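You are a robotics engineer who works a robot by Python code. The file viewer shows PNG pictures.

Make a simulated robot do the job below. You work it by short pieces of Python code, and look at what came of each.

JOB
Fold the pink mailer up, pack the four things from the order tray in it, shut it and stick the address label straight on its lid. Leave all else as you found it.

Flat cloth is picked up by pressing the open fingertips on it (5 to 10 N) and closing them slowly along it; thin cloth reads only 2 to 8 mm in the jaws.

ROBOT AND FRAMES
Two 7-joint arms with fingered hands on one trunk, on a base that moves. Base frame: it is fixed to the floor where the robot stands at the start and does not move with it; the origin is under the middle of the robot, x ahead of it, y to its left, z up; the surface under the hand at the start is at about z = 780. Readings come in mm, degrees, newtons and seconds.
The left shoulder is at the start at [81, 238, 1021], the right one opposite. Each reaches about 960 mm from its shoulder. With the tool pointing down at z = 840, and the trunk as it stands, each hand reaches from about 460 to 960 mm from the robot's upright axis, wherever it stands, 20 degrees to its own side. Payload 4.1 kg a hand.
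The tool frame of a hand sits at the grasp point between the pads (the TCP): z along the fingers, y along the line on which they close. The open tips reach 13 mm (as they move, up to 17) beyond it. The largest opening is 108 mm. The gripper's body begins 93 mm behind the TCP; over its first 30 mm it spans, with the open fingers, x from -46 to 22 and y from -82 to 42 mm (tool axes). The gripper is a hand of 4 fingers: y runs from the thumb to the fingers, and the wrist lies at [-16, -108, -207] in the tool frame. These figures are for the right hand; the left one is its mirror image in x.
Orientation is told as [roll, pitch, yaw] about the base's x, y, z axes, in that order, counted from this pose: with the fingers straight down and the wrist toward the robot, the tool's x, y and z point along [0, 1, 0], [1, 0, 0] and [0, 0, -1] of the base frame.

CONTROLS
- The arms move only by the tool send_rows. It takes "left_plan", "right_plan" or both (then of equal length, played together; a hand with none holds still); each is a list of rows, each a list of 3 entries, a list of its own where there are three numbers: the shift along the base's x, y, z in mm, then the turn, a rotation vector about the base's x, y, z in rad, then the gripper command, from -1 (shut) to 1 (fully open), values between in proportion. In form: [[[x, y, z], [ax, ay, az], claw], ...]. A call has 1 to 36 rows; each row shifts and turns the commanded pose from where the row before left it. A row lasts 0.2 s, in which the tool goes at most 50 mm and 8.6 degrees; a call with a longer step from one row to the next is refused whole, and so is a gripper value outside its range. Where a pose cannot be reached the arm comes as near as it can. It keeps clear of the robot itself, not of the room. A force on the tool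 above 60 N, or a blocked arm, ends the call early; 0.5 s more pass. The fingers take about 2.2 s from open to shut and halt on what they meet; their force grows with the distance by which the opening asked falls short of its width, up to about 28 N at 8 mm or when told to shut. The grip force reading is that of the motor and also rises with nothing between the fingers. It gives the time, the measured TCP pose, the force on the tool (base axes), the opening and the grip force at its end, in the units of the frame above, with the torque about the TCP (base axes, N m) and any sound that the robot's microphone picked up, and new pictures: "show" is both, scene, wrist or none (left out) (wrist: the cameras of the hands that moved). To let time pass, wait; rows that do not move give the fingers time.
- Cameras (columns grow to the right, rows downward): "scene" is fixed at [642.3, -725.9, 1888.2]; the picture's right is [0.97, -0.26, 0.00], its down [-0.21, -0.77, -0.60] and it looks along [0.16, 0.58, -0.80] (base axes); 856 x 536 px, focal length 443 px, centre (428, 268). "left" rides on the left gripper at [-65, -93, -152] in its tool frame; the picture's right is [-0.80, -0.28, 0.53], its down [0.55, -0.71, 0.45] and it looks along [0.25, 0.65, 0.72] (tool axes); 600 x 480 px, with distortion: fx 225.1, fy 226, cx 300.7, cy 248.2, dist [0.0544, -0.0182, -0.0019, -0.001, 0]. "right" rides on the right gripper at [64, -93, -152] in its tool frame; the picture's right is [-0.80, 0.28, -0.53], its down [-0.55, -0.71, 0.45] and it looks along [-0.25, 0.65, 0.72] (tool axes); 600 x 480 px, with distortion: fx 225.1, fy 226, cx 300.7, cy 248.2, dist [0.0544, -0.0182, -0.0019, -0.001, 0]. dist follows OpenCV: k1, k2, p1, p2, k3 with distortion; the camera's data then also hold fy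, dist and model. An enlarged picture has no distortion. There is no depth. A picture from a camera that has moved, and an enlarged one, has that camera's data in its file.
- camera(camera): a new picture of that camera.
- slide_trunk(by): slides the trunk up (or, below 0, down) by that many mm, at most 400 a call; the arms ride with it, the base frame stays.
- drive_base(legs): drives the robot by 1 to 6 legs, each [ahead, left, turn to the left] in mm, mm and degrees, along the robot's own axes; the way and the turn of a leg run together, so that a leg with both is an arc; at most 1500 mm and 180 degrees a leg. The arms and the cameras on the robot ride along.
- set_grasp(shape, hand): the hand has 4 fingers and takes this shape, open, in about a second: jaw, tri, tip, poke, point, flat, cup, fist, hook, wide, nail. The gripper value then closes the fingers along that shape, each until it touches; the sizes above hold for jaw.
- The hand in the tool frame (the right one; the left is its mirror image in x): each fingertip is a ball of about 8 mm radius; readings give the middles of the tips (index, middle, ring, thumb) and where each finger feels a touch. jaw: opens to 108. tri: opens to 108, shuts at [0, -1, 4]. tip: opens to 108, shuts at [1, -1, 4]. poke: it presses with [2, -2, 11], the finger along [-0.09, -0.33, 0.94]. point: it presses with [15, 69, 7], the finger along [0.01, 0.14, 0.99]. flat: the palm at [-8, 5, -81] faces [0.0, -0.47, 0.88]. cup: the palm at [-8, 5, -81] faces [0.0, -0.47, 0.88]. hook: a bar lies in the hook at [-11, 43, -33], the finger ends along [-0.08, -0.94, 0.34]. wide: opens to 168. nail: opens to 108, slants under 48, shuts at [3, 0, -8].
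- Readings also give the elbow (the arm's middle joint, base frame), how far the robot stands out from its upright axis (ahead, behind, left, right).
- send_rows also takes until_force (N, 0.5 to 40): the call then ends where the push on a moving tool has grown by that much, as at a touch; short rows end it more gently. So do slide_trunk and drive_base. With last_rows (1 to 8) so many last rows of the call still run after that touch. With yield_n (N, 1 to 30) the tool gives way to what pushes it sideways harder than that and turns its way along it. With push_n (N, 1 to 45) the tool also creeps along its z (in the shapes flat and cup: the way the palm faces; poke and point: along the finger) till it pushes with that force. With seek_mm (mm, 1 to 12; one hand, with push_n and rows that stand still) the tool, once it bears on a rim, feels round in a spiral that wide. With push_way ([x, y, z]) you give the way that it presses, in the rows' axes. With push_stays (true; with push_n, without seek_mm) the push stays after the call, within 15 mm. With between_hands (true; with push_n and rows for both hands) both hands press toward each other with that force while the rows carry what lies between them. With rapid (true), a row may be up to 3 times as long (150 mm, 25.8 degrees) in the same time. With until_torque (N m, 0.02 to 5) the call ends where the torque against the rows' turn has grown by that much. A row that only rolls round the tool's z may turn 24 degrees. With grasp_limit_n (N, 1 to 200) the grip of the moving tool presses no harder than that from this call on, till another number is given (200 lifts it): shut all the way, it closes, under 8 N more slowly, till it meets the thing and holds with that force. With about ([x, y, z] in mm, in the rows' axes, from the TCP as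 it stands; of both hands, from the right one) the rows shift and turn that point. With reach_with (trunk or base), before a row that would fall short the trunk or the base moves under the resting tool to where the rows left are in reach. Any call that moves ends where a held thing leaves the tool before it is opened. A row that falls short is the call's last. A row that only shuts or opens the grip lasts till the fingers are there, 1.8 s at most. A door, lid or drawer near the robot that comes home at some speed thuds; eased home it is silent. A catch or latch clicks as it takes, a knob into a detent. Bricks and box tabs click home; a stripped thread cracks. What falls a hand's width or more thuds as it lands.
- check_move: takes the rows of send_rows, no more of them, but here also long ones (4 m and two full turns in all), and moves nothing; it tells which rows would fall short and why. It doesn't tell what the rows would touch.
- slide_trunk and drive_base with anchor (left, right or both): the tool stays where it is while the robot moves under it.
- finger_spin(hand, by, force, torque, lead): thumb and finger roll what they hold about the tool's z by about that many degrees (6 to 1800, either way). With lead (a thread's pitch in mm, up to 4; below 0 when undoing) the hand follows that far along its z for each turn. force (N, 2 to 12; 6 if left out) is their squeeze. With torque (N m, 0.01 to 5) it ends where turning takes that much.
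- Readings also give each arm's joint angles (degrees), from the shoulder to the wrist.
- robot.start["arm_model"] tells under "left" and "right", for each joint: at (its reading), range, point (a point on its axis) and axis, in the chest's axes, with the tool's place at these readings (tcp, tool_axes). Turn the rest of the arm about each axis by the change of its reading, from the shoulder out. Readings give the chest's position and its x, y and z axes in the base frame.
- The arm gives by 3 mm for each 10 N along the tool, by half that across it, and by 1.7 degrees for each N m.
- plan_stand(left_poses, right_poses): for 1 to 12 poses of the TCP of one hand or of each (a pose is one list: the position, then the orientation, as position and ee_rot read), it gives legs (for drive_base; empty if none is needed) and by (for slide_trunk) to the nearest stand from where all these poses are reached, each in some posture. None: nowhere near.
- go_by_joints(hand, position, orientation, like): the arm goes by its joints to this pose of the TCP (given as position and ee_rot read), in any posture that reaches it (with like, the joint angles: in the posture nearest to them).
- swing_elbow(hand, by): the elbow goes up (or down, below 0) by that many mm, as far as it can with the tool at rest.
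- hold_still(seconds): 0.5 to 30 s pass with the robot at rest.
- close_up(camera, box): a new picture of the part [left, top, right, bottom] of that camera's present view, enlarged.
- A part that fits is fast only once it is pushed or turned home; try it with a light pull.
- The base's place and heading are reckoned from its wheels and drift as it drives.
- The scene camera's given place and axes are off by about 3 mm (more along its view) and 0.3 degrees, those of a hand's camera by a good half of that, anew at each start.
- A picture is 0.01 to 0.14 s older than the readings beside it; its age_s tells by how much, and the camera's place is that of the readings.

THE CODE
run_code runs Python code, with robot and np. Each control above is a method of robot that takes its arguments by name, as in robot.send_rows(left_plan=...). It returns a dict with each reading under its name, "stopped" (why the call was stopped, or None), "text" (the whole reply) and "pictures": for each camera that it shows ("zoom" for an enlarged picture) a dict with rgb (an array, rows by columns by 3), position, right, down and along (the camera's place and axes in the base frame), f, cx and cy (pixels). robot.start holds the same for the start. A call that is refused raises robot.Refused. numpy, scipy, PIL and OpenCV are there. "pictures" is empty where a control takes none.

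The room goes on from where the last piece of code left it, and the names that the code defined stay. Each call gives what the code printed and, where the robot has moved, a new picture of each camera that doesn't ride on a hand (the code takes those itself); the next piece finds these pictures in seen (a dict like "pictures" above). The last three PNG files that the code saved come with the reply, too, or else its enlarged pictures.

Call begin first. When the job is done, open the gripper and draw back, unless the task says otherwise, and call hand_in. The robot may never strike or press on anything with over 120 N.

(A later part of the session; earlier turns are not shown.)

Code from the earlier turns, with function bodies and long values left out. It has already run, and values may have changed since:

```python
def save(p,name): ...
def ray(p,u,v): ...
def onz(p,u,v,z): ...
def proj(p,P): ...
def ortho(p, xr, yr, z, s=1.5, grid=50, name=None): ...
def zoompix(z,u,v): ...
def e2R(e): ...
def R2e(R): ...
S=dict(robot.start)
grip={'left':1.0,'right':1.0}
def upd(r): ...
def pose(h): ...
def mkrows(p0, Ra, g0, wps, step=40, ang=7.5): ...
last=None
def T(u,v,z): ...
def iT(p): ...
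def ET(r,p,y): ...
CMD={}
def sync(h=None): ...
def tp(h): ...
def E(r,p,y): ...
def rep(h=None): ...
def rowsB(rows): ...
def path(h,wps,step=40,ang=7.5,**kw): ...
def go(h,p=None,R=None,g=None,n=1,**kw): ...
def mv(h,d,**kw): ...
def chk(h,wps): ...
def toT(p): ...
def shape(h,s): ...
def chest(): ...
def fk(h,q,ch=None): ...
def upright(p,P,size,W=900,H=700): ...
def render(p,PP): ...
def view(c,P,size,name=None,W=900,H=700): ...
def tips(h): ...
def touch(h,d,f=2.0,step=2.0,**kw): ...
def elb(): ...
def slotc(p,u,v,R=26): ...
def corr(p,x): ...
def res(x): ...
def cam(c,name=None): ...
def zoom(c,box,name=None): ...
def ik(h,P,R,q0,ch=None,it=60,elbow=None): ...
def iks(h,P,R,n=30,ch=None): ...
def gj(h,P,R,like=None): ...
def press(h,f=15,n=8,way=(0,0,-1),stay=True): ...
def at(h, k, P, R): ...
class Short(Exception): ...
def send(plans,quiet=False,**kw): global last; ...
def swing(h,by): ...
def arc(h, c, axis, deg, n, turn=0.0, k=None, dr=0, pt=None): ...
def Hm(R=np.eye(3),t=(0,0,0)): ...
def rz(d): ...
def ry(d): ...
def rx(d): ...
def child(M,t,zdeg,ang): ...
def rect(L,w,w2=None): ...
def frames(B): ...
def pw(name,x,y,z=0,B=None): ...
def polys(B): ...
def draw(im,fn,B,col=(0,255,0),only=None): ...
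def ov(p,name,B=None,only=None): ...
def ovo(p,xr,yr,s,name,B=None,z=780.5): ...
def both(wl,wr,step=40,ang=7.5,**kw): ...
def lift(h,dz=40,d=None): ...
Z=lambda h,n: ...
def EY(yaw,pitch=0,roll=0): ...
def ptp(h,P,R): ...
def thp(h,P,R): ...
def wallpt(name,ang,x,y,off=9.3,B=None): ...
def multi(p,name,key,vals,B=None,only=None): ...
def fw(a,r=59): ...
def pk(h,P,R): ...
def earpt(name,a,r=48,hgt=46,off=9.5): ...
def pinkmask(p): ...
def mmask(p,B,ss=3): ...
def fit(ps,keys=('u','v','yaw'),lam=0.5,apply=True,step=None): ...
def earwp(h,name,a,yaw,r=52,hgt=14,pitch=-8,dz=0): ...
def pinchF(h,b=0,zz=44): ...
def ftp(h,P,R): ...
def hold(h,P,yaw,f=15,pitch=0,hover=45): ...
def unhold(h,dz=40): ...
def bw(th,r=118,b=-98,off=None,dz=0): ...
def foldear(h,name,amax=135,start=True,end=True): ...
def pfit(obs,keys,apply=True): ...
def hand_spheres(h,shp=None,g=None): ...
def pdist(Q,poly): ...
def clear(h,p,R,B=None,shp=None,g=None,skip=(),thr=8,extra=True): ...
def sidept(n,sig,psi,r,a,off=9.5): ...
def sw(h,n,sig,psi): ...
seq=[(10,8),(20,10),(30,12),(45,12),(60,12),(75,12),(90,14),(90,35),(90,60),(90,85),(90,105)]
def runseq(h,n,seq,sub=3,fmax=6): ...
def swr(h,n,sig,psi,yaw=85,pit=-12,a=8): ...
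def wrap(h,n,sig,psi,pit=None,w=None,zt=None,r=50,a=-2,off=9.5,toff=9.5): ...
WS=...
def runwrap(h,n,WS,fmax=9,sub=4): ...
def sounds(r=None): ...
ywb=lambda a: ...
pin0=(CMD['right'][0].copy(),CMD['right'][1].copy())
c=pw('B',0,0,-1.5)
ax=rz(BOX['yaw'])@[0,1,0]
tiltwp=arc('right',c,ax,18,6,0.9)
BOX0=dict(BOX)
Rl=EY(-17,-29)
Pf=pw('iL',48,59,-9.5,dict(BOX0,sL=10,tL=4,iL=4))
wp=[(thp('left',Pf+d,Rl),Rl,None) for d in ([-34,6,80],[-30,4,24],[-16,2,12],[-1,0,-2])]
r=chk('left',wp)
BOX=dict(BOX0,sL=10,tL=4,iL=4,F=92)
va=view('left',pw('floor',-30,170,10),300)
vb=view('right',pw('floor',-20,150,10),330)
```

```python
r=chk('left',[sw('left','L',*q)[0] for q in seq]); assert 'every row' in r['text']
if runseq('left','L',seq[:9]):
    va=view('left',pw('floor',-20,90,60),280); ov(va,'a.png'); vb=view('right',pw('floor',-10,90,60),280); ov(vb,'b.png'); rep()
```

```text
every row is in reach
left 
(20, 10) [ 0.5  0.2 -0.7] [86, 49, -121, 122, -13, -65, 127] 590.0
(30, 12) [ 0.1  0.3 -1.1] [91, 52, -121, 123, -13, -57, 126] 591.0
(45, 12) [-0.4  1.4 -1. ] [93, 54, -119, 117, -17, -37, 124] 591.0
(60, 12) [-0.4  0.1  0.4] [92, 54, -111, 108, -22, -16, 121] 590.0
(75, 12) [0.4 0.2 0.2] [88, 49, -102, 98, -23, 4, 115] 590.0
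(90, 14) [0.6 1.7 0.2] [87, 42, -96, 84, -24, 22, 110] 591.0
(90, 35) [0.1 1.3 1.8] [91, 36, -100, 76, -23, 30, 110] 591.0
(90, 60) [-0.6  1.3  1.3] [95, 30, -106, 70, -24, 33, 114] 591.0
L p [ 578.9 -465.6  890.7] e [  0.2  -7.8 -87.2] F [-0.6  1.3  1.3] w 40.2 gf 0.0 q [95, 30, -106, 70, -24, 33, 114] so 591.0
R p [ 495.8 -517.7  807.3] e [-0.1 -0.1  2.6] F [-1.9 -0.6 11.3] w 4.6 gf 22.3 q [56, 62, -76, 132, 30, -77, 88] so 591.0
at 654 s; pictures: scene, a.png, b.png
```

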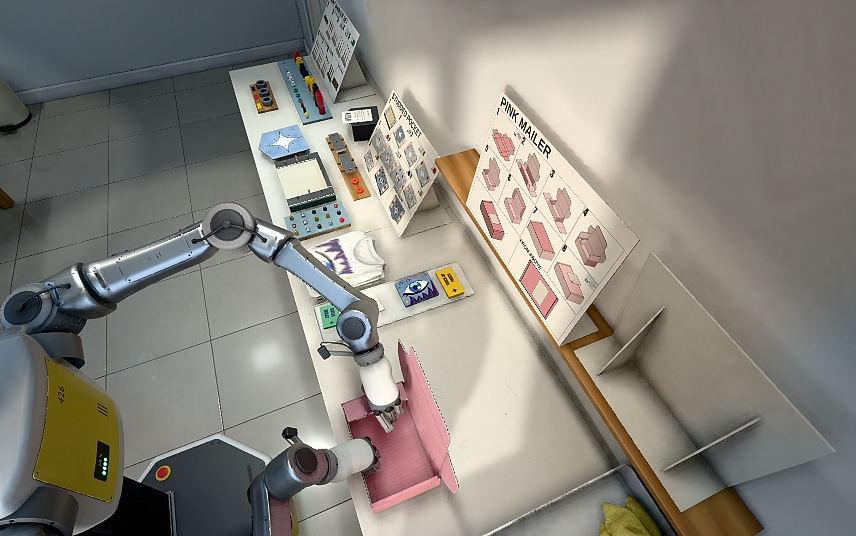

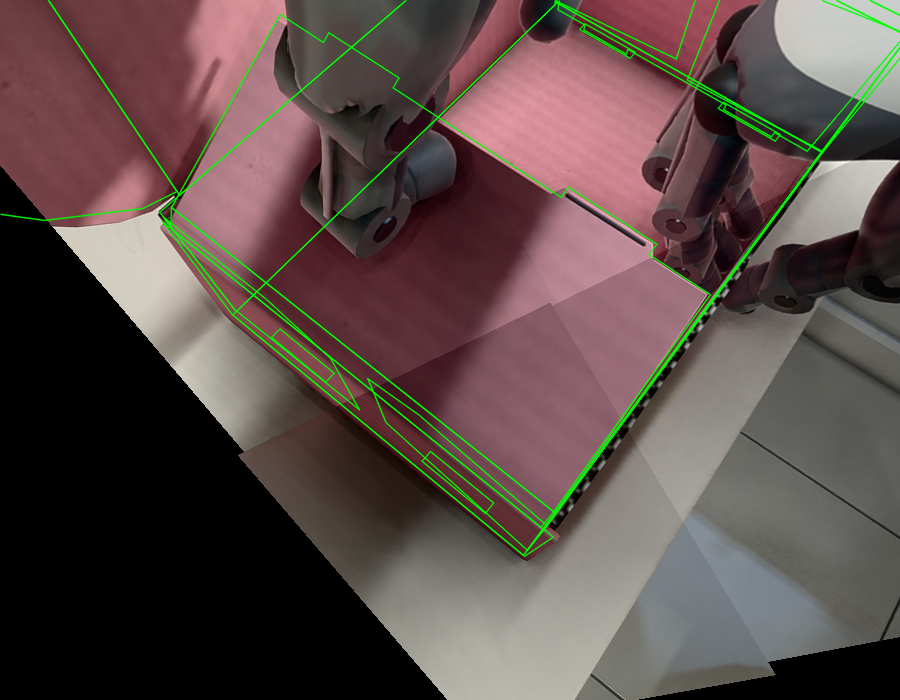

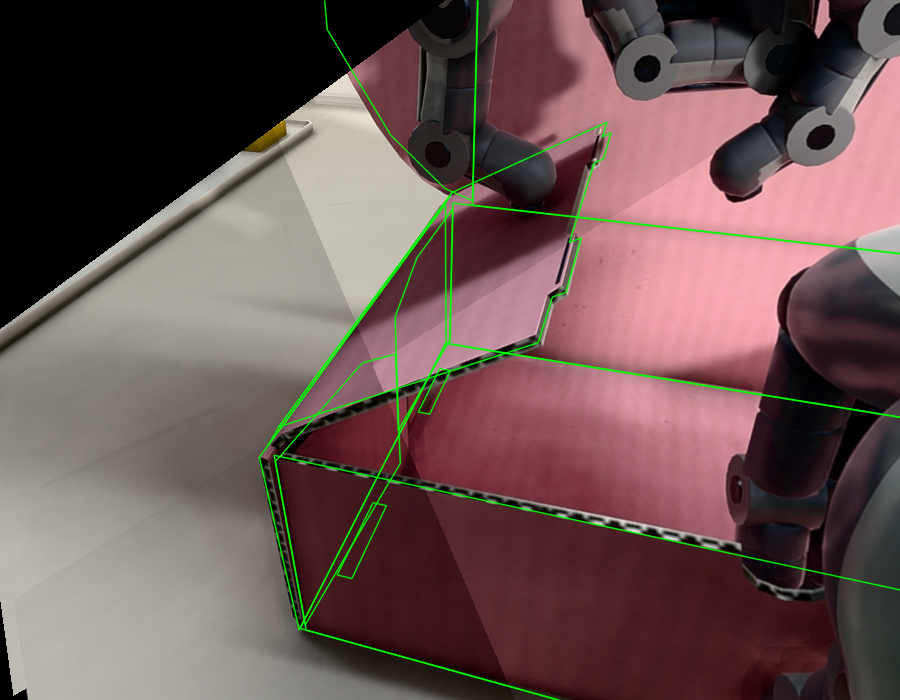

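```python
import inspect
print(BOX)
print(seq)
print(WS)
rep()
```

```text
{'u': 569.5, 'v': -507.5, 'yaw': -1.8, 'z': 781, 'tilt': 0, 'F': 92, 'B': 86, 'lid': 2.8, 'tuck': 0, 'dL': 0, 'dR': 0, 'eFL': 93, 'eFR': 90, 'eBL': 90, 'eBR': 90, 'sL': 90, 'sR': 90, 'tL': 30.0, 'tR': 90, 'iL': 30.0, 'iR': 90}
[(10, 8), (20, 10), (30, 12), (45, 12), (60, 12), (75, 12), (90, 14), (90, 35), (90, 60), (90, 85), (90, 105)]
[{'sig': 45, 'psi': 50, 'pit': -35, 'w': 36}, {'sig': 55, 'psi': 62, 'pit': -35, 'w': 36}, {'sig': 72, 'psi': 62, 'pit': -35, 'w': 36}, {'sig': 90, 'psi': 64, 'pit': -35, 'w': 37}, {'sig': 90, 'psi': 82, 'zt': 54, 'toff': 13}, {'sig': 90, 'psi': 100, 'zt': 46, 'toff': 10.5}, {'sig': 90, 'psi': 118, 'zt': 42}, {'sig': 90, 'psi': 135, 'zt': 38, 'r': 48}, {'sig': 90, 'psi': 150, 'zt': 34, 'r': 46}, {'sig': 90, 'psi': 165, 'zt': 31, 'r': 44}, {'sig': 90, 'psi': 180, 'zt': 29, 'r': 42}]
L p [ 578.9 -465.6  890.7] e [  0.2  -7.8 -87.2] F [-0.6  1.3  1.3] w 40.2 gf 0.0 q [95, 30, -106, 70, -24, 33, 114] so 591.0
R p [ 495.8 -517.7  807.3] e [-0.1 -0.1  2.6] F [-1.9 -0.6 11.3] w 4.6 gf 22.3 q [56, 62, -76, 132, 30, -77, 88] so 591.0
at 654 s; pictures: none, as the robot has not moved
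```

```python
ok=runseq('left','L',seq[8:],fmax=7); rep()
view('scene',[570,-480,820],420,'a.png')
cam('left','b.png'); cam('right','c.png')
```

```text
(90, 85) [0.  0.8 1.9] [97, 25, -110, 66, -24, 35, 116] 591.0
(90, 105) [ 0.5 -1.9  1.7] [97, 22, -112, 64, -25, 35, 117] 591.0
L p [ 577.  -478.7  845.4] e [  0.3   0.4 -87.1] F [ 0.5 -1.9  1.7] w 40.2 gf 0.1 q [97, 22, -112, 64, -25, 35, 117] so 591.0
R p [ 496.6 -518.3  806.5] e [-0.1 -0.1  2.7] F [-1.5 -0.6  9.6] w 4.8 gf 22.0 q [56, 62, -76, 132, 30, -77, 88] so 591.0
at 656 s; pictures: scene, a.png, b.png, c.png
```

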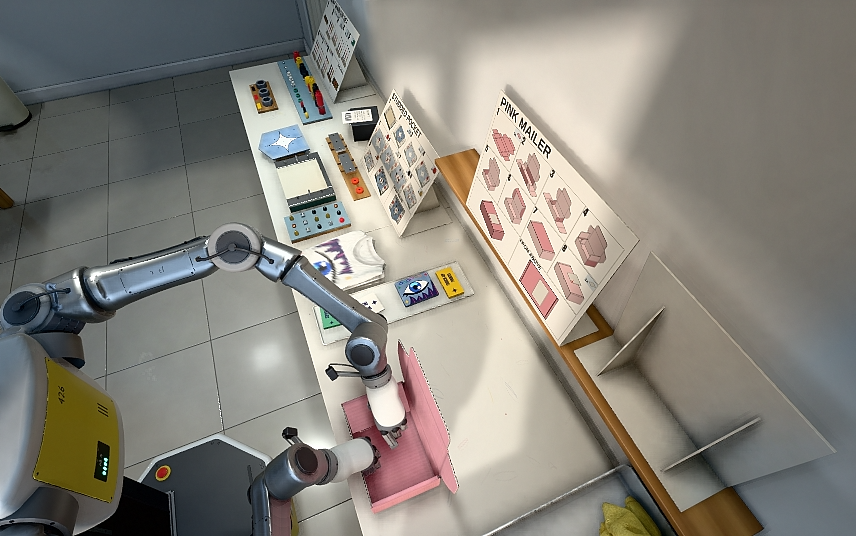

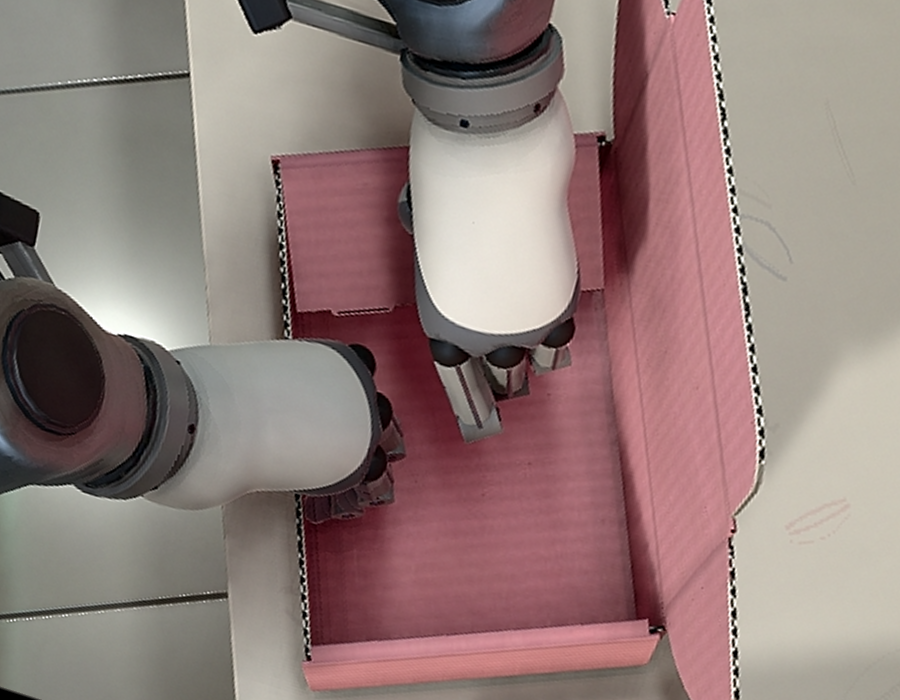

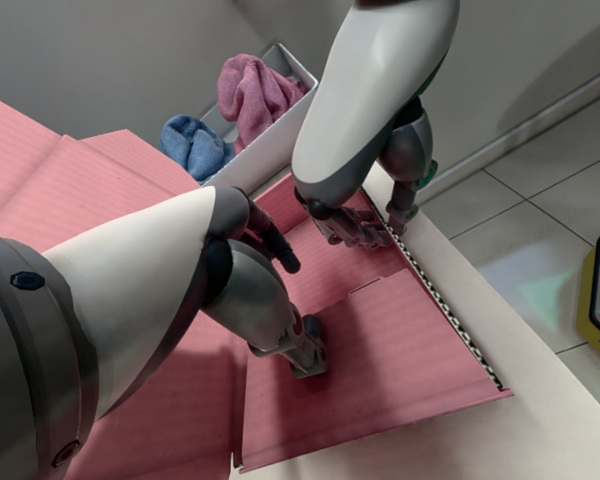

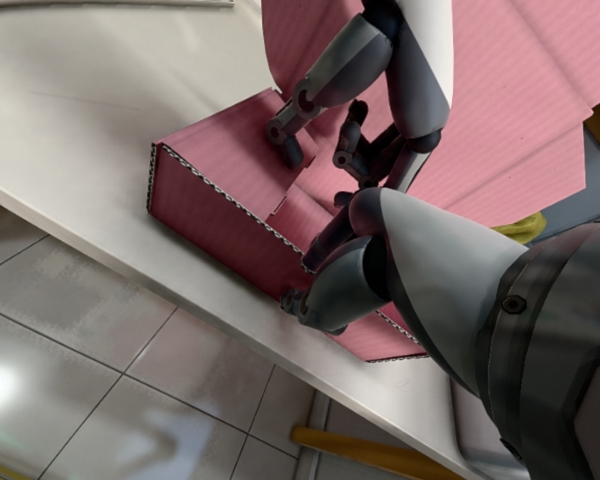

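```python
path('left',[swr('left','L',90,85,pit=-3),swr('left','L',85,65,pit=-8),swr('left','L',72,52),swr('left','L',58,42,pit=-18)],step=10)
view('scene',[570,-450,840],420,'a.png')
cam('right','c.png')
```

```text
L p [ 581.3 -381.8  904.1] e [  0.3 -17.5 -87.1] F [-0.   0.6  0.3] w 40.6 gf 0.2 q [86, 44, -96, 80, -22, 34, 102] so 591.0
at 660 s; pictures: scene, a.png, c.png
```

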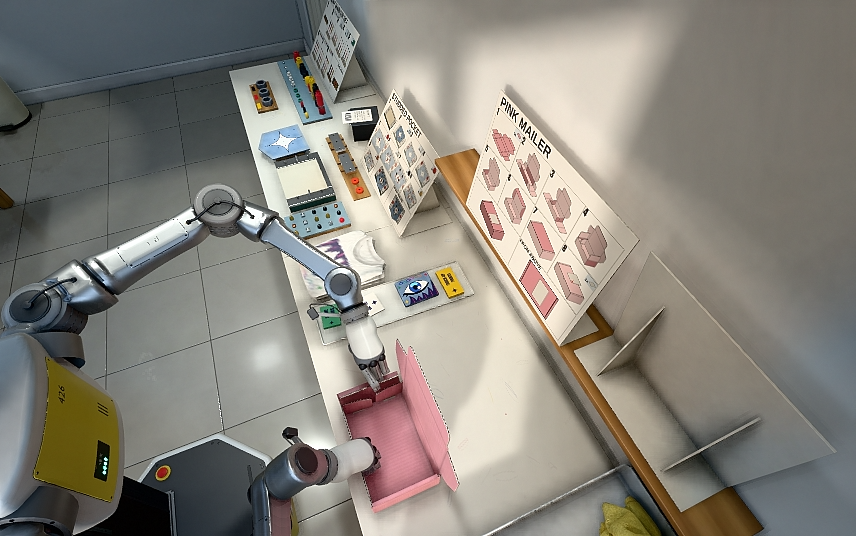

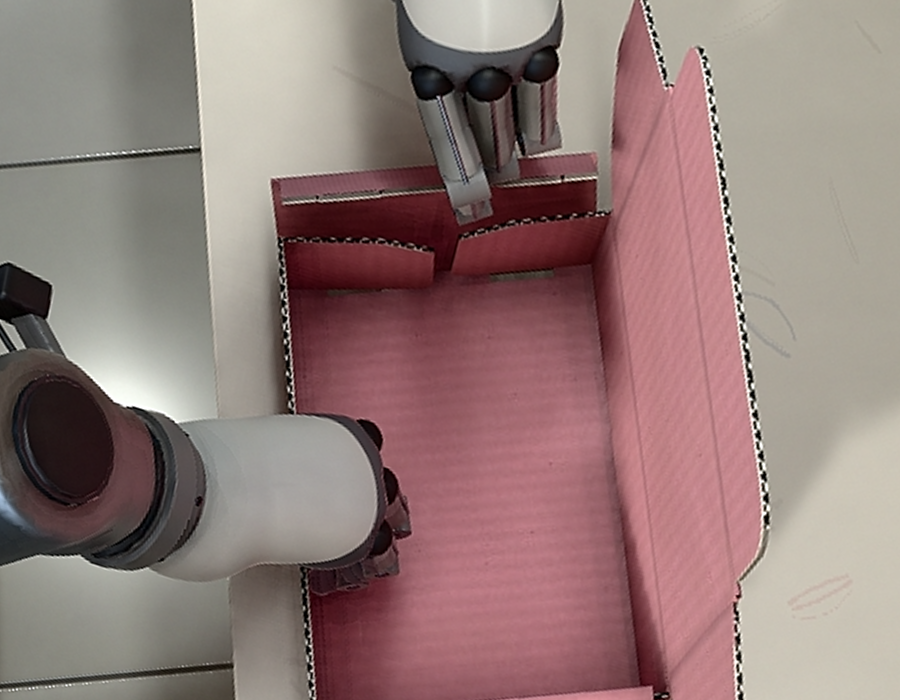

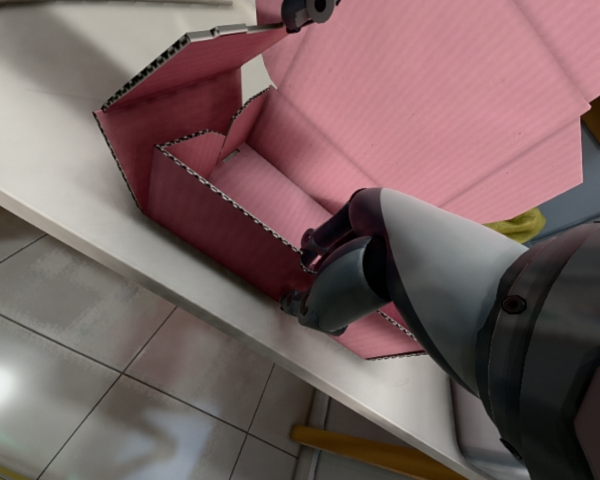

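```python
mv('left',[0,25,45],step=20); shape('left','jaw')
BOX.update(sL=55,tL=31,iL=31)
p=view('scene',[570,-450,840],420); ov(p,'a.png',BOX)
w0,B0=wrap('left','L',**WS[0]); print(w0[0],R2e(w0[1]),w0[2])
print(chk('left',[(w0[0]+[0,0,55],w0[1],w0[2])]+[wrap('left','L',**q)[0] for q in WS]))
for q in WS:
    w_,B=wrap('left','L',**q); print(q['sig'],q['psi'],w_[0].round(),round(w_[2],2),clear('left',w_[0],w_[1],B,'jaw',w_[2]))
```

```text
L p [ 581.5 -356.4  949.3] e [  0.3 -17.5 -87. ] F [ 0.4  0.5 -0.2] w 40.6 gf 0.1 q [89, 48, -96, 82, -22, 37, 104] so 590.0
left jaw [[-7.7, 57.9, 5.6], [10.0, 57.1, 3.8], [27.9, 54.6, 1.9], [6.9, -60.2, 2.2]] None
[ 573.97 -301.7   870.87] [  0.  -35.  -91.8] 0.03703703703703698
every row is in reach
left 
{'stopped': None, 'text': 'every row is in reach\nleft fingertips at the last pose, as now bent (base frame): [[616.0, -370.0, 807.0], [633.0, -367.0, 808.0], [651.0, -364.0, 811.0], [618.0, -251.0, 815.0]]', 'every row is in reach': '', 'left fingertips at the last pose, as now bent (base frame)': [[616.0, -370.0, 807.0], [633.0, -367.0, 808.0], [651.0, -364.0, 811.0], [618.0, -251.0, 815.0]], 'pictures': {}}
45 50 [ 574. -302.  871.] 0.04 ['iL-midtip -0']
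55 62 [ 573. -333.  877.] 0.04 ['iL-midtip -0']
72 62 [ 572. -367.  880.] 0.04 ['iL-midtip -0']
90 64 [ 571. -403.  870.] 0.07 ['sL-thumbtip 6', 'tL-thumbtip 7', 'iL-idxtip -0']
90 82 [ 571. -409.  857.] 0.12 ['eBL-thumbtip 7', 'sL-thumbtip 4', 'iL-idxtip -0']
90 100 [ 570. -412.  845.] 0.07 ['eBL-thumbtip 5', 'eFL-thumbtip 7', 'sL-thumbtip 1', 'iL-midtip -0']
90 118 [ 570. -413.  835.] -0.05 ['eBL-thumbtip 4', 'eFL-thumbtip 6', 'sL-thumbtip 0', 'iL-idxtip -0']
90 135 [ 571. -409.  826.] -0.22 ['eBL-thumbtip 4', 'eFL-thumbtip 6', 'sL-thumbtip 0', 'iL-midtip -0']
90 150 [ 571. -405.  820.] -0.4 ['eBL-thumbtip 3', 'eFL-thumbtip 6', 'sL-thumbtip 0', 'iL-midtip -0']
90 165 [ 571. -400.  816.] -0.59 ['eBL-thumbtip 3', 'eFL-thumbtip 6', 'sL-thumbtip 0', 'iL-idxtip -0']
90 180 [ 571. -395.  813.] -0.8 ['eBL-thumbtip 3', 'eFL-idxtip 3', 'sL-thumbtip -0', 'iL-midtip -0']
at 662 s; pictures: scene, a.png
```

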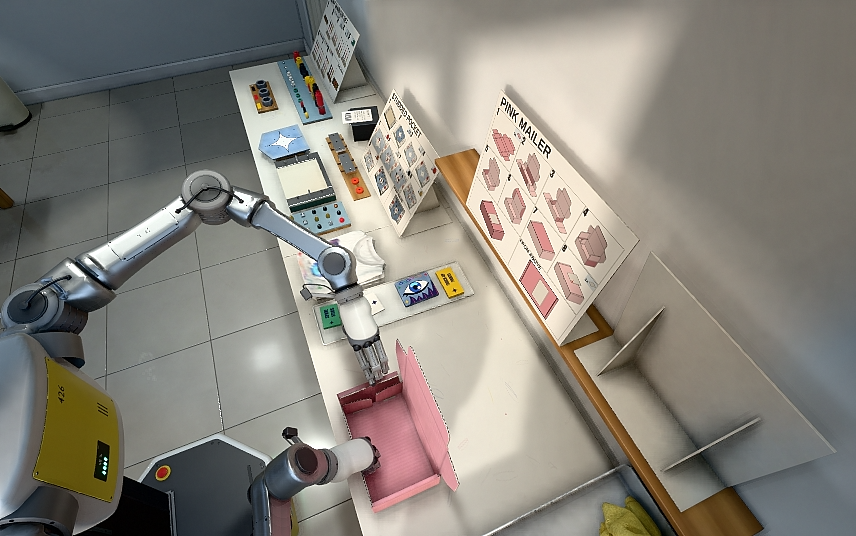

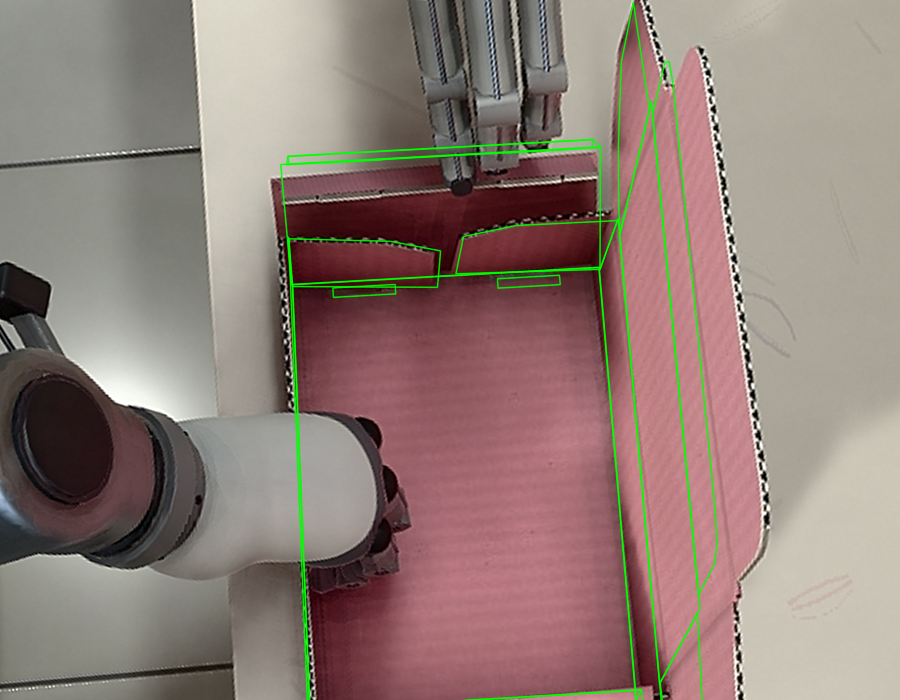

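```python
BOX['u']=567.5; BOX['v']=-508.5
w0=wrap('left','L',**WS[0])[0]
path('left',[(w0[0]+[0,0,55],w0[1],w0[2]),(w0[0],w0[1],w0[2],4)],step=25)
ok=runwrap('left','L',WS[1:7]); rep()
view('scene',[570,-450,840],420,'a.png'); cam('right','c.png')
```

```text
L p [ 569.4 -305.4  874.2] e [  0.3 -34.7 -92.3] F [1.2 0.4 0.2] w 54.7 gf 0.0 q [65, 49, -81, 78, -13, 46, 78] so 590.0
55 62 [-0.3  0.6 -0.1] 55.1 0.0 []
72 62 [-0.3  1.  -0.6] 55.1 0.1 []
90 64 [ 0.   0.  -0.8] 57.9 0.1 ['left_touch: [-, [13.8, 35.7, 12.7], -, -]']
90 82 [-0.5  1.   2.3] 61.0 0.0 ['left_touch: [-, [11.4, 38.3, 13.2], -, [4.1, -31.7, 6.4]]']
90 100 [-0.6  3.7  3.2] 56.8 0.7 ['left_touch: [[-11.9, 34.7, 12.4], -, -, [4.8, -30.9, 5.7]]']
90 118 [1.2 3.8 2.7] 52.8 5.7 ['left_touch: [[-10.2, 30.9, 10.9], -, -, [3.5, -26.8, 4.4]]']
L p [ 566.4 -411.5  837.7] e [  0.4 -14.2 -92. ] F [1.2 3.8 2.7] w 52.8 gf 5.7 q [84, 36, -100, 75, -22, 34, 97] so 590.0
R p [ 496.5 -517.3  804.5] e [-0.2 -0.1  2.8] F [-2.1 -0.9 11.3] w 4.4 gf 21.7 q [56, 62, -76, 132, 29, -77, 88] so 590.0
at 672 s; pictures: scene, a.png, c.png
```

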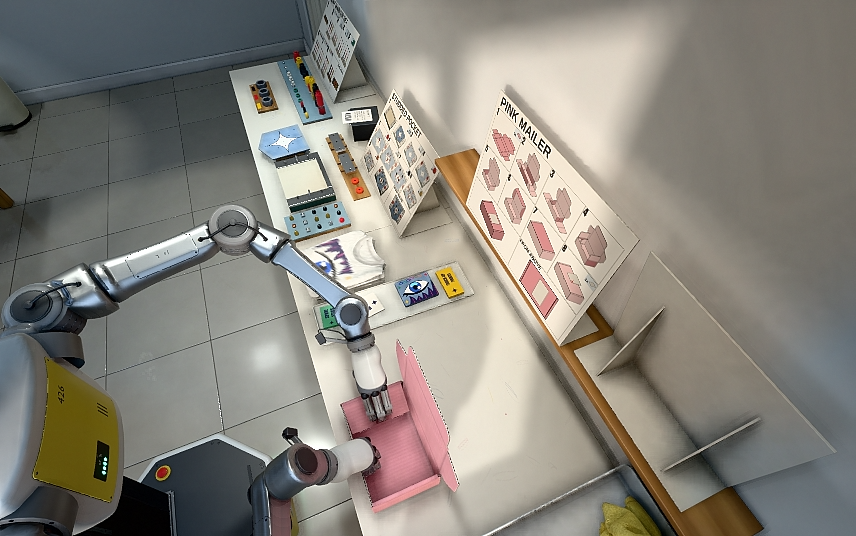

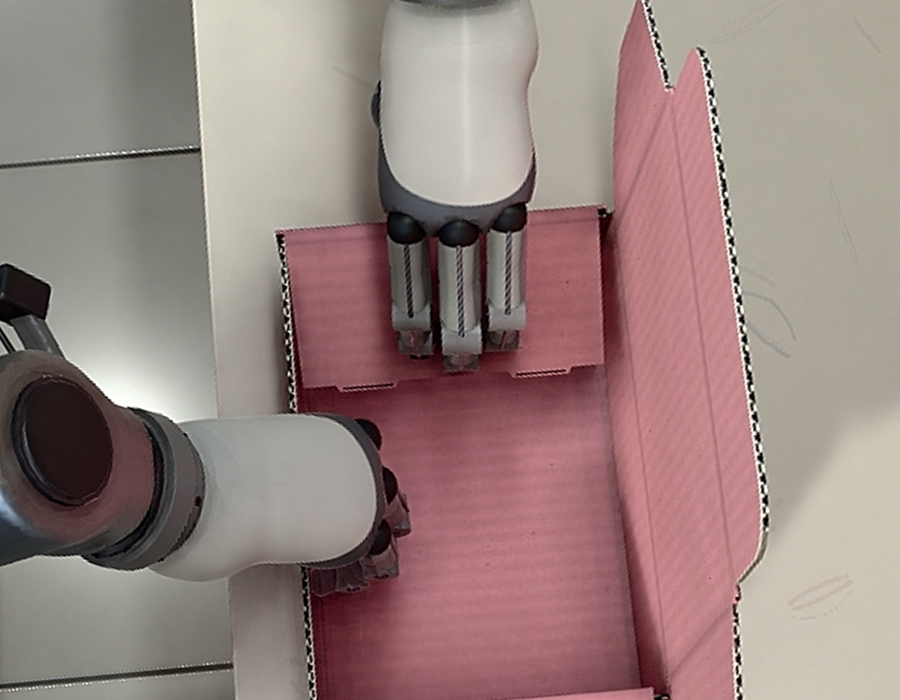

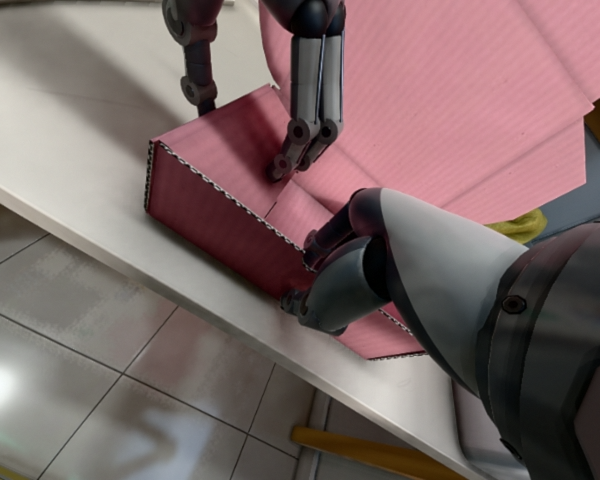

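```python
ok=runwrap('left','L',WS[7:]); rep(); print(sounds())
view('scene',[570,-450,840],420,'a.png'); cam('right','c.png')
```

```text
90 135 [-1.1  3.   2.8] 46.9 7.5 ['left_touch: [[-9.3, 25.5, 8.6], [5.4, 29.2, 12.7], -, [3.5, -24.0, 3.3]]']
90 150 [3.5 7.4 5.3] 31.2 5.8 ['left_touch: [[-7.8, 13.9, 5.2], -, -, [1.2, -14.8, 1.5]]']
FORCE
L p [ 569.  -403.   822.8] e [  0.3  -2.7 -92.2] F [3.5 7.4 5.3] w 31.2 gf 5.8 q [91, 32, -110, 72, -25, 35, 105] so 590.0
R p [ 496.1 -517.   802.9] e [-0.3 -0.1  2.7] F [-2.4 -2.9  9.5] w 4.2 gf 21.7 q [56, 62, -76, 132, 29, -77, 88] so 590.0
  keys+ [] []
None
at 675 s; pictures: scene, a.png, c.png
```

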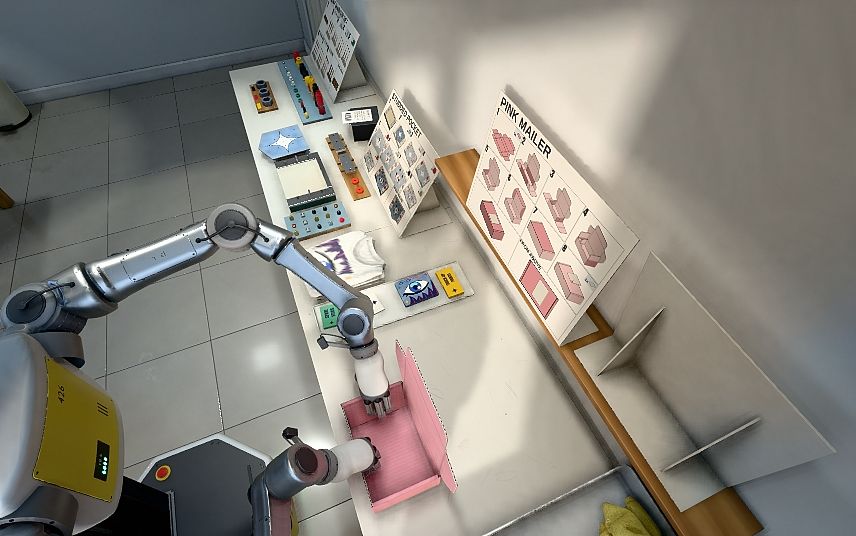

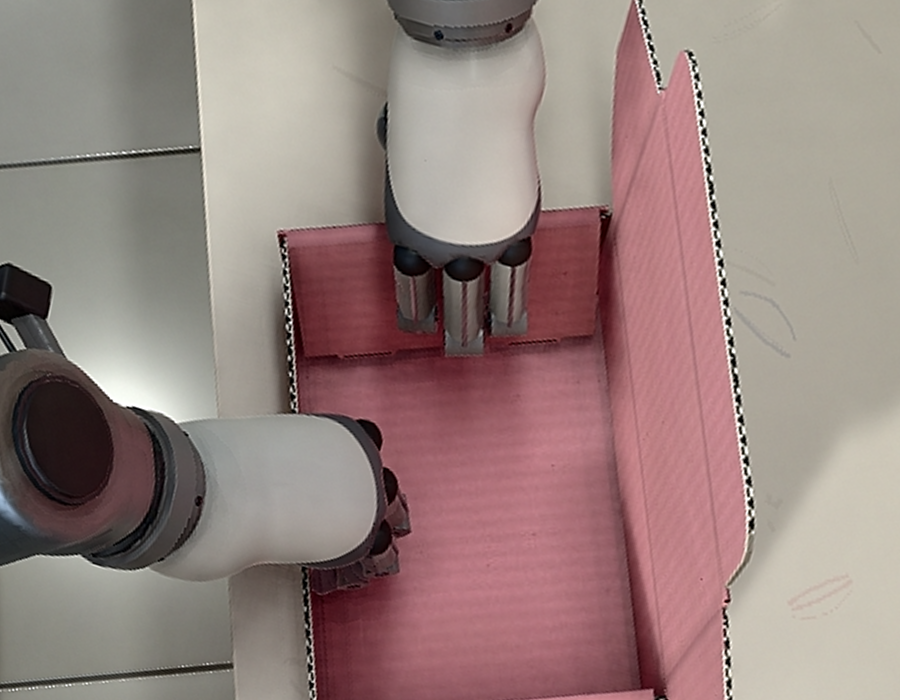

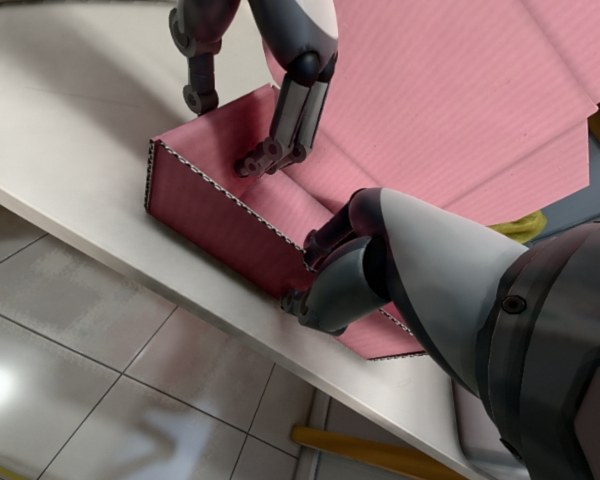

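```python
BOX['v']=-505.5
ok=runwrap('left','L',WS[8:],fmax=11); rep(); sounds()
view('scene',[570,-450,840],420,'a.png'); cam('right','c.png')
```

```text
90 150 [2.3 0.5 0.9] 32.5 1.8 ['left_touch: [[-9.3, 17.9, 7.8], -, [26.6, 13.6, 3.8], [1.7, -17.6, 4.3]]']
90 165 [2.2 1.8 5.1] 22.6 6.3 ['left_touch: [[-9.5, 10.5, 6.3], -, [27.4, 9.7, 1.9], [1.2, -12.2, 3.8]]']
!! off by left [-3.3 -3.3  5.1]
90 180 [ 1.4 -3.3  7. ] 19.9 25.5 ['left_touch: [[-9.1, 12.2, 4.0], [7.5, 13.1, 7.8], [27.7, 10.0, 1.7], [-0.2, -9.6, 1.6]]']
L p [ 565.8 -395.9  818.1] e [  0.3   2.  -92. ] F [ 1.4 -3.3  7. ] w 19.9 gf 25.5 q [94, 31, -114, 72, -26, 36, 108] so 591.0
R p [ 495.9 -517.9  803.9] e [-0.2  0.   2.5] F [-2.7 -0.6  9.8] w 3.6 gf 22.3 q [56, 62, -76, 132, 29, -77, 88] so 591.0
  keys+ [] []
at 680 s; pictures: scene, a.png, c.png
```

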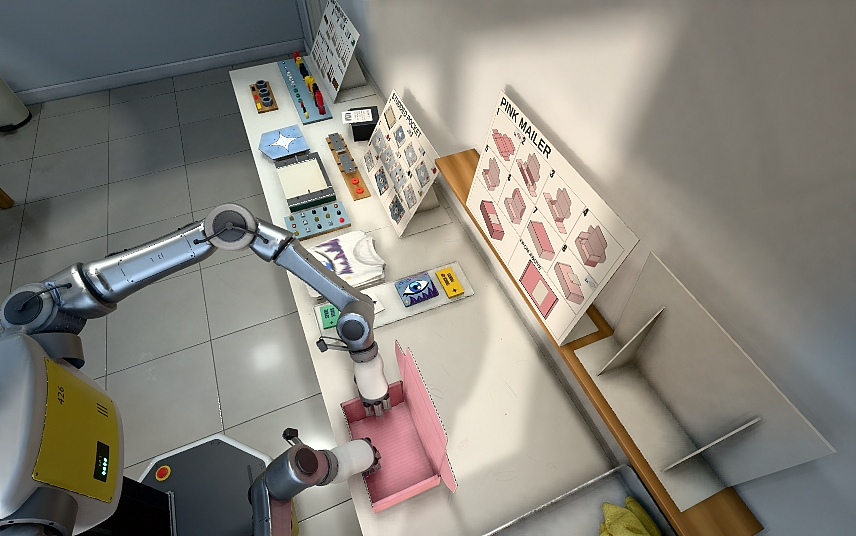

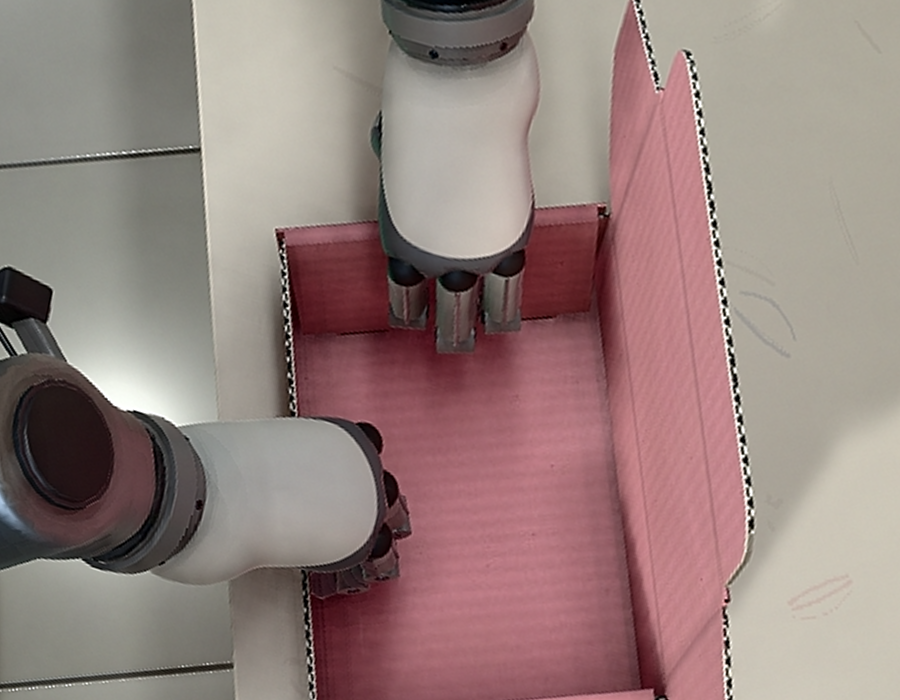

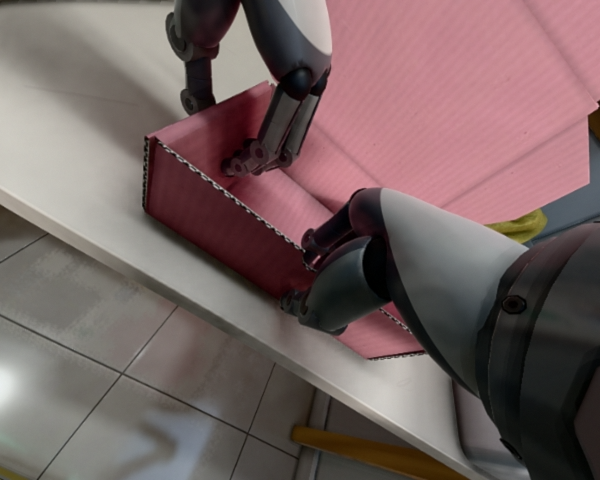

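```python
h='left'
p0,R0=CMD[h]; print(p0,grip[h])
go(h,None,None,-0.58,n=3)
go(h,p0+[-2,-2.5,-10],R0,-0.58,n=4)
go(h,None,None,-1,n=5,grasp_limit_n=25); sounds(); print([l for l in last['text'].split('\n') if l.startswith(h+'_touch')])
view('scene',[570,-450,840],300,'a.png'); view('right',[540,-400,810],220,'c.png')
```

```text
[ 569.05 -392.62  813.  ] -0.7959534782923584
!! off by left [-3.2 -3.   6.6]
L p [ 565.9 -395.6  819.6] e [  0.3   2.2 -92.2] F [-0.9 -2.9  2.4] w 20.9 gf 2.1 q [94, 31, -114, 72, -26, 36, 109] so 591.0
    left_touch: [[-8.7, 12.3, 6.0], [11.2, 12.4, 6.0], [26.4, 9.8, 2.9], [0.6, -10.3, 1.7]]
L p [ 566.6 -396.2  805.8] e [  0.4   2.  -92.1] F [ 0.9 -3.7  4.3] w 25.1 gf 0.1 q [93, 31, -114, 71, -26, 35, 108] so 591.0
    left_touch: [[-9.4, 14.9, 5.6], [9.7, 13.6, 6.0], -, -]
L p [ 565.7 -395.9  805. ] e [  0.3   2.1 -92.2] F [-0.4 -3.6  2.3] w 22.9 gf 0.1 q [93, 31, -114, 71, -26, 35, 108] so 591.0
    left_touch: [[-9.4, 14.5, 5.9], [8.9, 12.7, 5.6], -, [1.3, -13.4, 3.2]]
  keys+ [] []
['left_touch: [[-9.4, 14.5, 5.9], [8.9, 12.7, 5.6], -, [1.3, -13.4, 3.2]]']
at 709 s; pictures: scene, a.png, c.png
```

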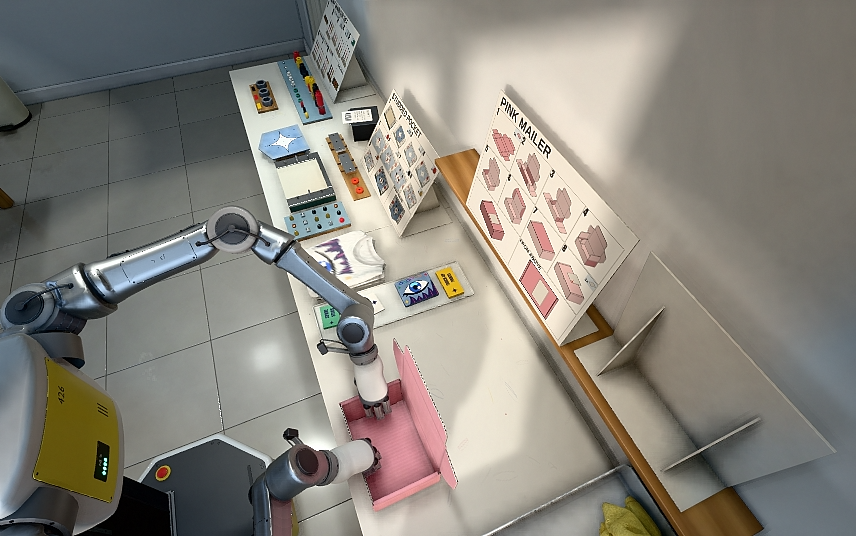

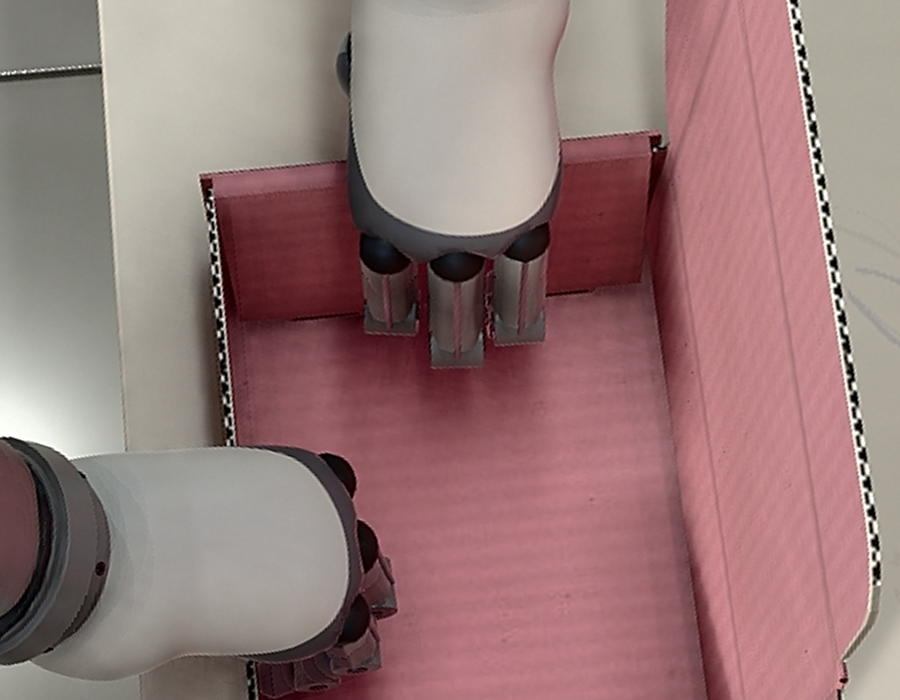

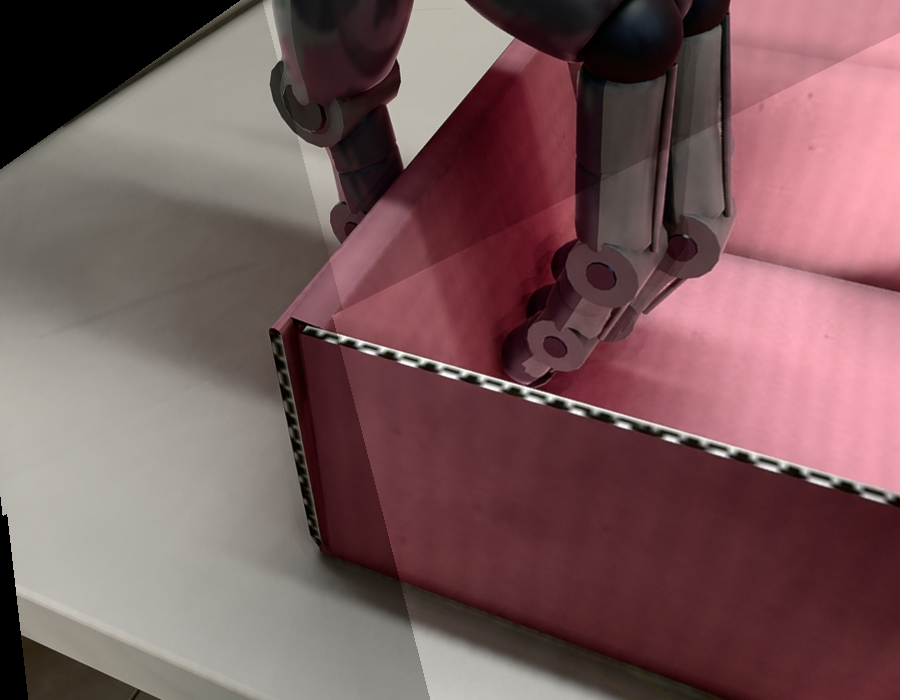

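```python
upd(); rep()
print(last['text'])
send({'left':[[[0,0,0],[0,0,0],-1]]*6},grasp_limit_n=25); sounds(); rep()
```

```text
Traceback (most recent call last):
  File "code107", line 1, in <module>
    upd(); rep()
    ~~~^^
TypeError: upd() missing 1 required positional argument: 'r'
at 709 s; pictures: none, as the robot has not moved
```

```python
print(last['text'])
send({'left':[[[0,0,0],[0,0,0],-1]]*6},grasp_limit_n=25); sounds(); rep()
```

```text
time: 709.4
left_position: [614.7, -314.4, 805.0]
left_ee_rot: [0.3, 2.1, -84.3]
left_contact_force: [0.1, -3.6, 2.3]
left_mean force: [0.69, -3.76, 3.29]
left_wrist_torque: [-0.05, 0.03, 0.03]
left_gripper_width: 22.9
left_grip_force: 0.1
left_shape: jaw
left_fingertips: [[-8.2, 19.2, 3.9], [9.6, 19.1, 3.2], [27.5, 18.3, 1.0], [0.0, -19.9, 2.1]]
left_touch: [[-9.4, 14.5, 5.9], [8.9, 12.7, 5.6], -, [1.3, -13.4, 3.2]]
left_joint angles: [93.2, 30.7, -113.6, 71.4, -26.5, 35.2, 108.0]
left_elbow: [403.9, 6.5, 1158.5]
right_position: [562.8, -446.9, 799.5]
right_ee_rot: [-0.3, -0.1, 10.6]
right_contact_force: [-0.1, 0.3, 8.6]
right_mean force: [-1.0, 1.25, 9.52]
right_still pressing with: 10
right_wrist_torque: [-0.03, 0.01, 0.01]
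right_gripper_width: 3.9
right_grip_force: 21.9
right_shape: jaw
right_fingertips: [[8.3, 6.2, 3.1], [-10.8, 6.6, 2.3], [-26.8, 4.9, 0.6], [0.7, -6.6, 1.3]]
right_touch: [[8.3, 1.4, 2.2], [-9.8, 0.9, 2.7], [-27.0, -0.2, 0.9], [0.9, -1.7, 2.2]]
right_joint angles: [55.3, 61.3, -76.2, 131.7, 28.5, -76.5, 87.6]
right_elbow: [374.9, -808.6, 1035.4]
left joints allow a turn about the tool's z of: [70.0, -50.0]
trunk travel left (down, up): [-617.0, 323.0]
robot x, y, heading: [-25.6, -344.3, 7.7]
stands out: [734.0, 289.0, 371.0, 591.0]
chest position: [-20.3, -342.6, 1110.2]
chest axes: [[0.9909, 0.1343, -0.0032], [-0.1343, 0.9909, 0.0009], [0.0033, -0.0005, 1.0]]
L p [ 565.9 -395.9  805. ] e [  0.3   2.1 -92.2] F [-0.1 -2.7  2.2] w 22.9 gf 0.0 q [93, 31, -114, 71, -26, 35, 108] so 591.0
    left_touch: [[-9.3, 14.4, 6.5], [10.0, 13.0, 5.6], -, [1.1, -12.8, 2.8]]
  keys+ [] []
L p [ 565.9 -395.9  805. ] e [  0.3   2.1 -92.2] F [-0.1 -2.7  2.2] w 22.9 gf 0.0 q [93, 31, -114, 71, -26, 35, 108] so 591.0
R p [ 496.  -520.   799.5] e [-0.3 -0.1  2.7] F [-1.3  0.9  9.8] w 3.9 gf 22.0 q [55, 61, -76, 132, 28, -76, 88] so 591.0
at 711 s; pictures: scene
```

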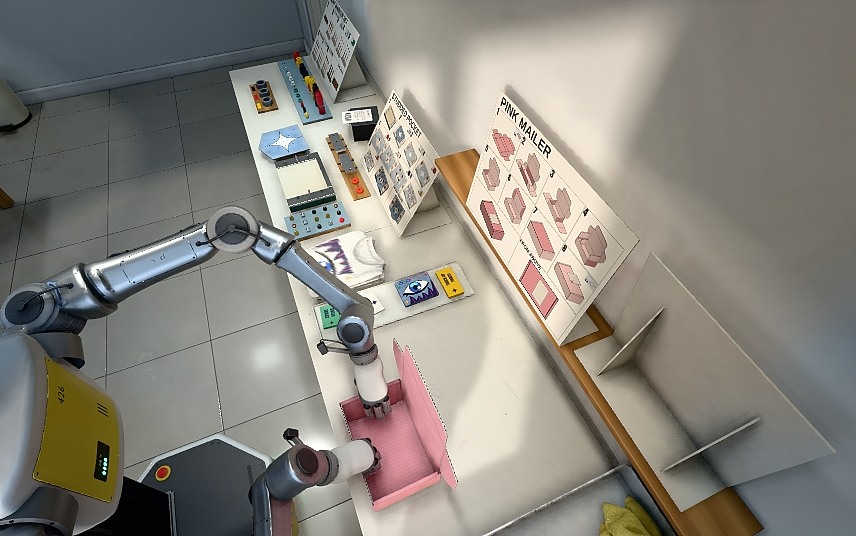

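```python
print(CMD['right'][0])
sync('right')
go('right',None,None,-0.35,n=4)
sync('right'); mv('right',[0,0,90],step=20)
go('left',None,None,-0.45,n=3)
go('left',None,None,-0.85,n=8,grasp_limit_n=25); sounds(); rep()
```

```text
[ 495.89 -516.66  809.6 ]
R p [ 496.  -518.3  796.7] e [-0.2  0.1  2.7] F [0.  0.2 0.5] w 35.9 gf 0.0 q [55, 61, -76, 132, 28, -76, 88] so 590.0
R p [ 494.5 -518.8  884.7] e [-0.2  0.2  2.7] F [ 0.6  0.  -0.1] w 36.4 gf 0.0 q [64, 66, -71, 137, 42, -81, 87] so 595.0
L p [ 565.7 -394.7  803.4] e [  0.3   2.2 -92.2] F [0.3 0.2 0.1] w 27.9 gf 1.5 q [94, 31, -114, 72, -27, 35, 108] so 595.0
    left_touch: [[-8.9, 14.7, 6.6], -, [27.5, 12.2, 1.9], [0.9, -13.5, 1.6]]
L p [ 565.7 -394.8  803.5] e [  0.2   2.1 -92.1] F [ 0.6  0.4 -0.8] w 12.2 gf 18.3 q [94, 31, -114, 72, -27, 35, 108] so 595.0
    left_touch: [[-7.6, 8.1, 3.9], [10.1, 7.0, 3.7], [27.4, 5.8, -0.4], [-0.5, -1.6, 0.6]]
  keys+ [] []
L p [ 565.7 -394.8  803.5] e [  0.2   2.1 -92.1] F [ 0.6  0.4 -0.8] w 12.2 gf 18.3 q [94, 31, -114, 72, -27, 35, 108] so 595.0
R p [ 494.9 -518.4  884.6] e [-0.2  0.2  2.7] F [-0.7  0.5  1.3] w 36.4 gf 0.0 q [64, 66, -71, 137, 42, -81, 87] so 595.0
at 724 s; pictures: scene
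```

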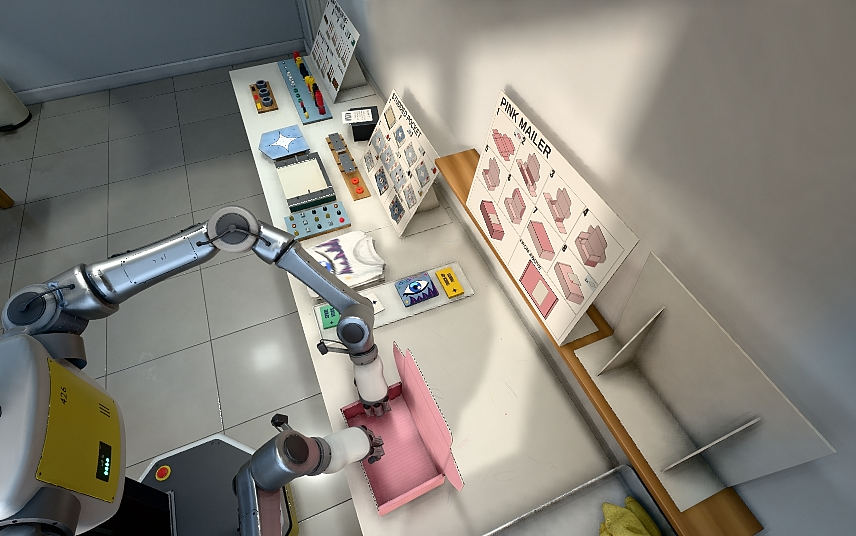

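```python
BOX.update(sL=90,tL=90,iL=90,F=90,B=88)
pS=view('scene',[575,-505,820],420,'a.png')
pR=cam('right','c.png'); pL=cam('left','b.png')
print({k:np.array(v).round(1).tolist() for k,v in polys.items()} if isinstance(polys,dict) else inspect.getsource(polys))
```

```text
at 724 s; pictures: a.png, c.png, b.png
```

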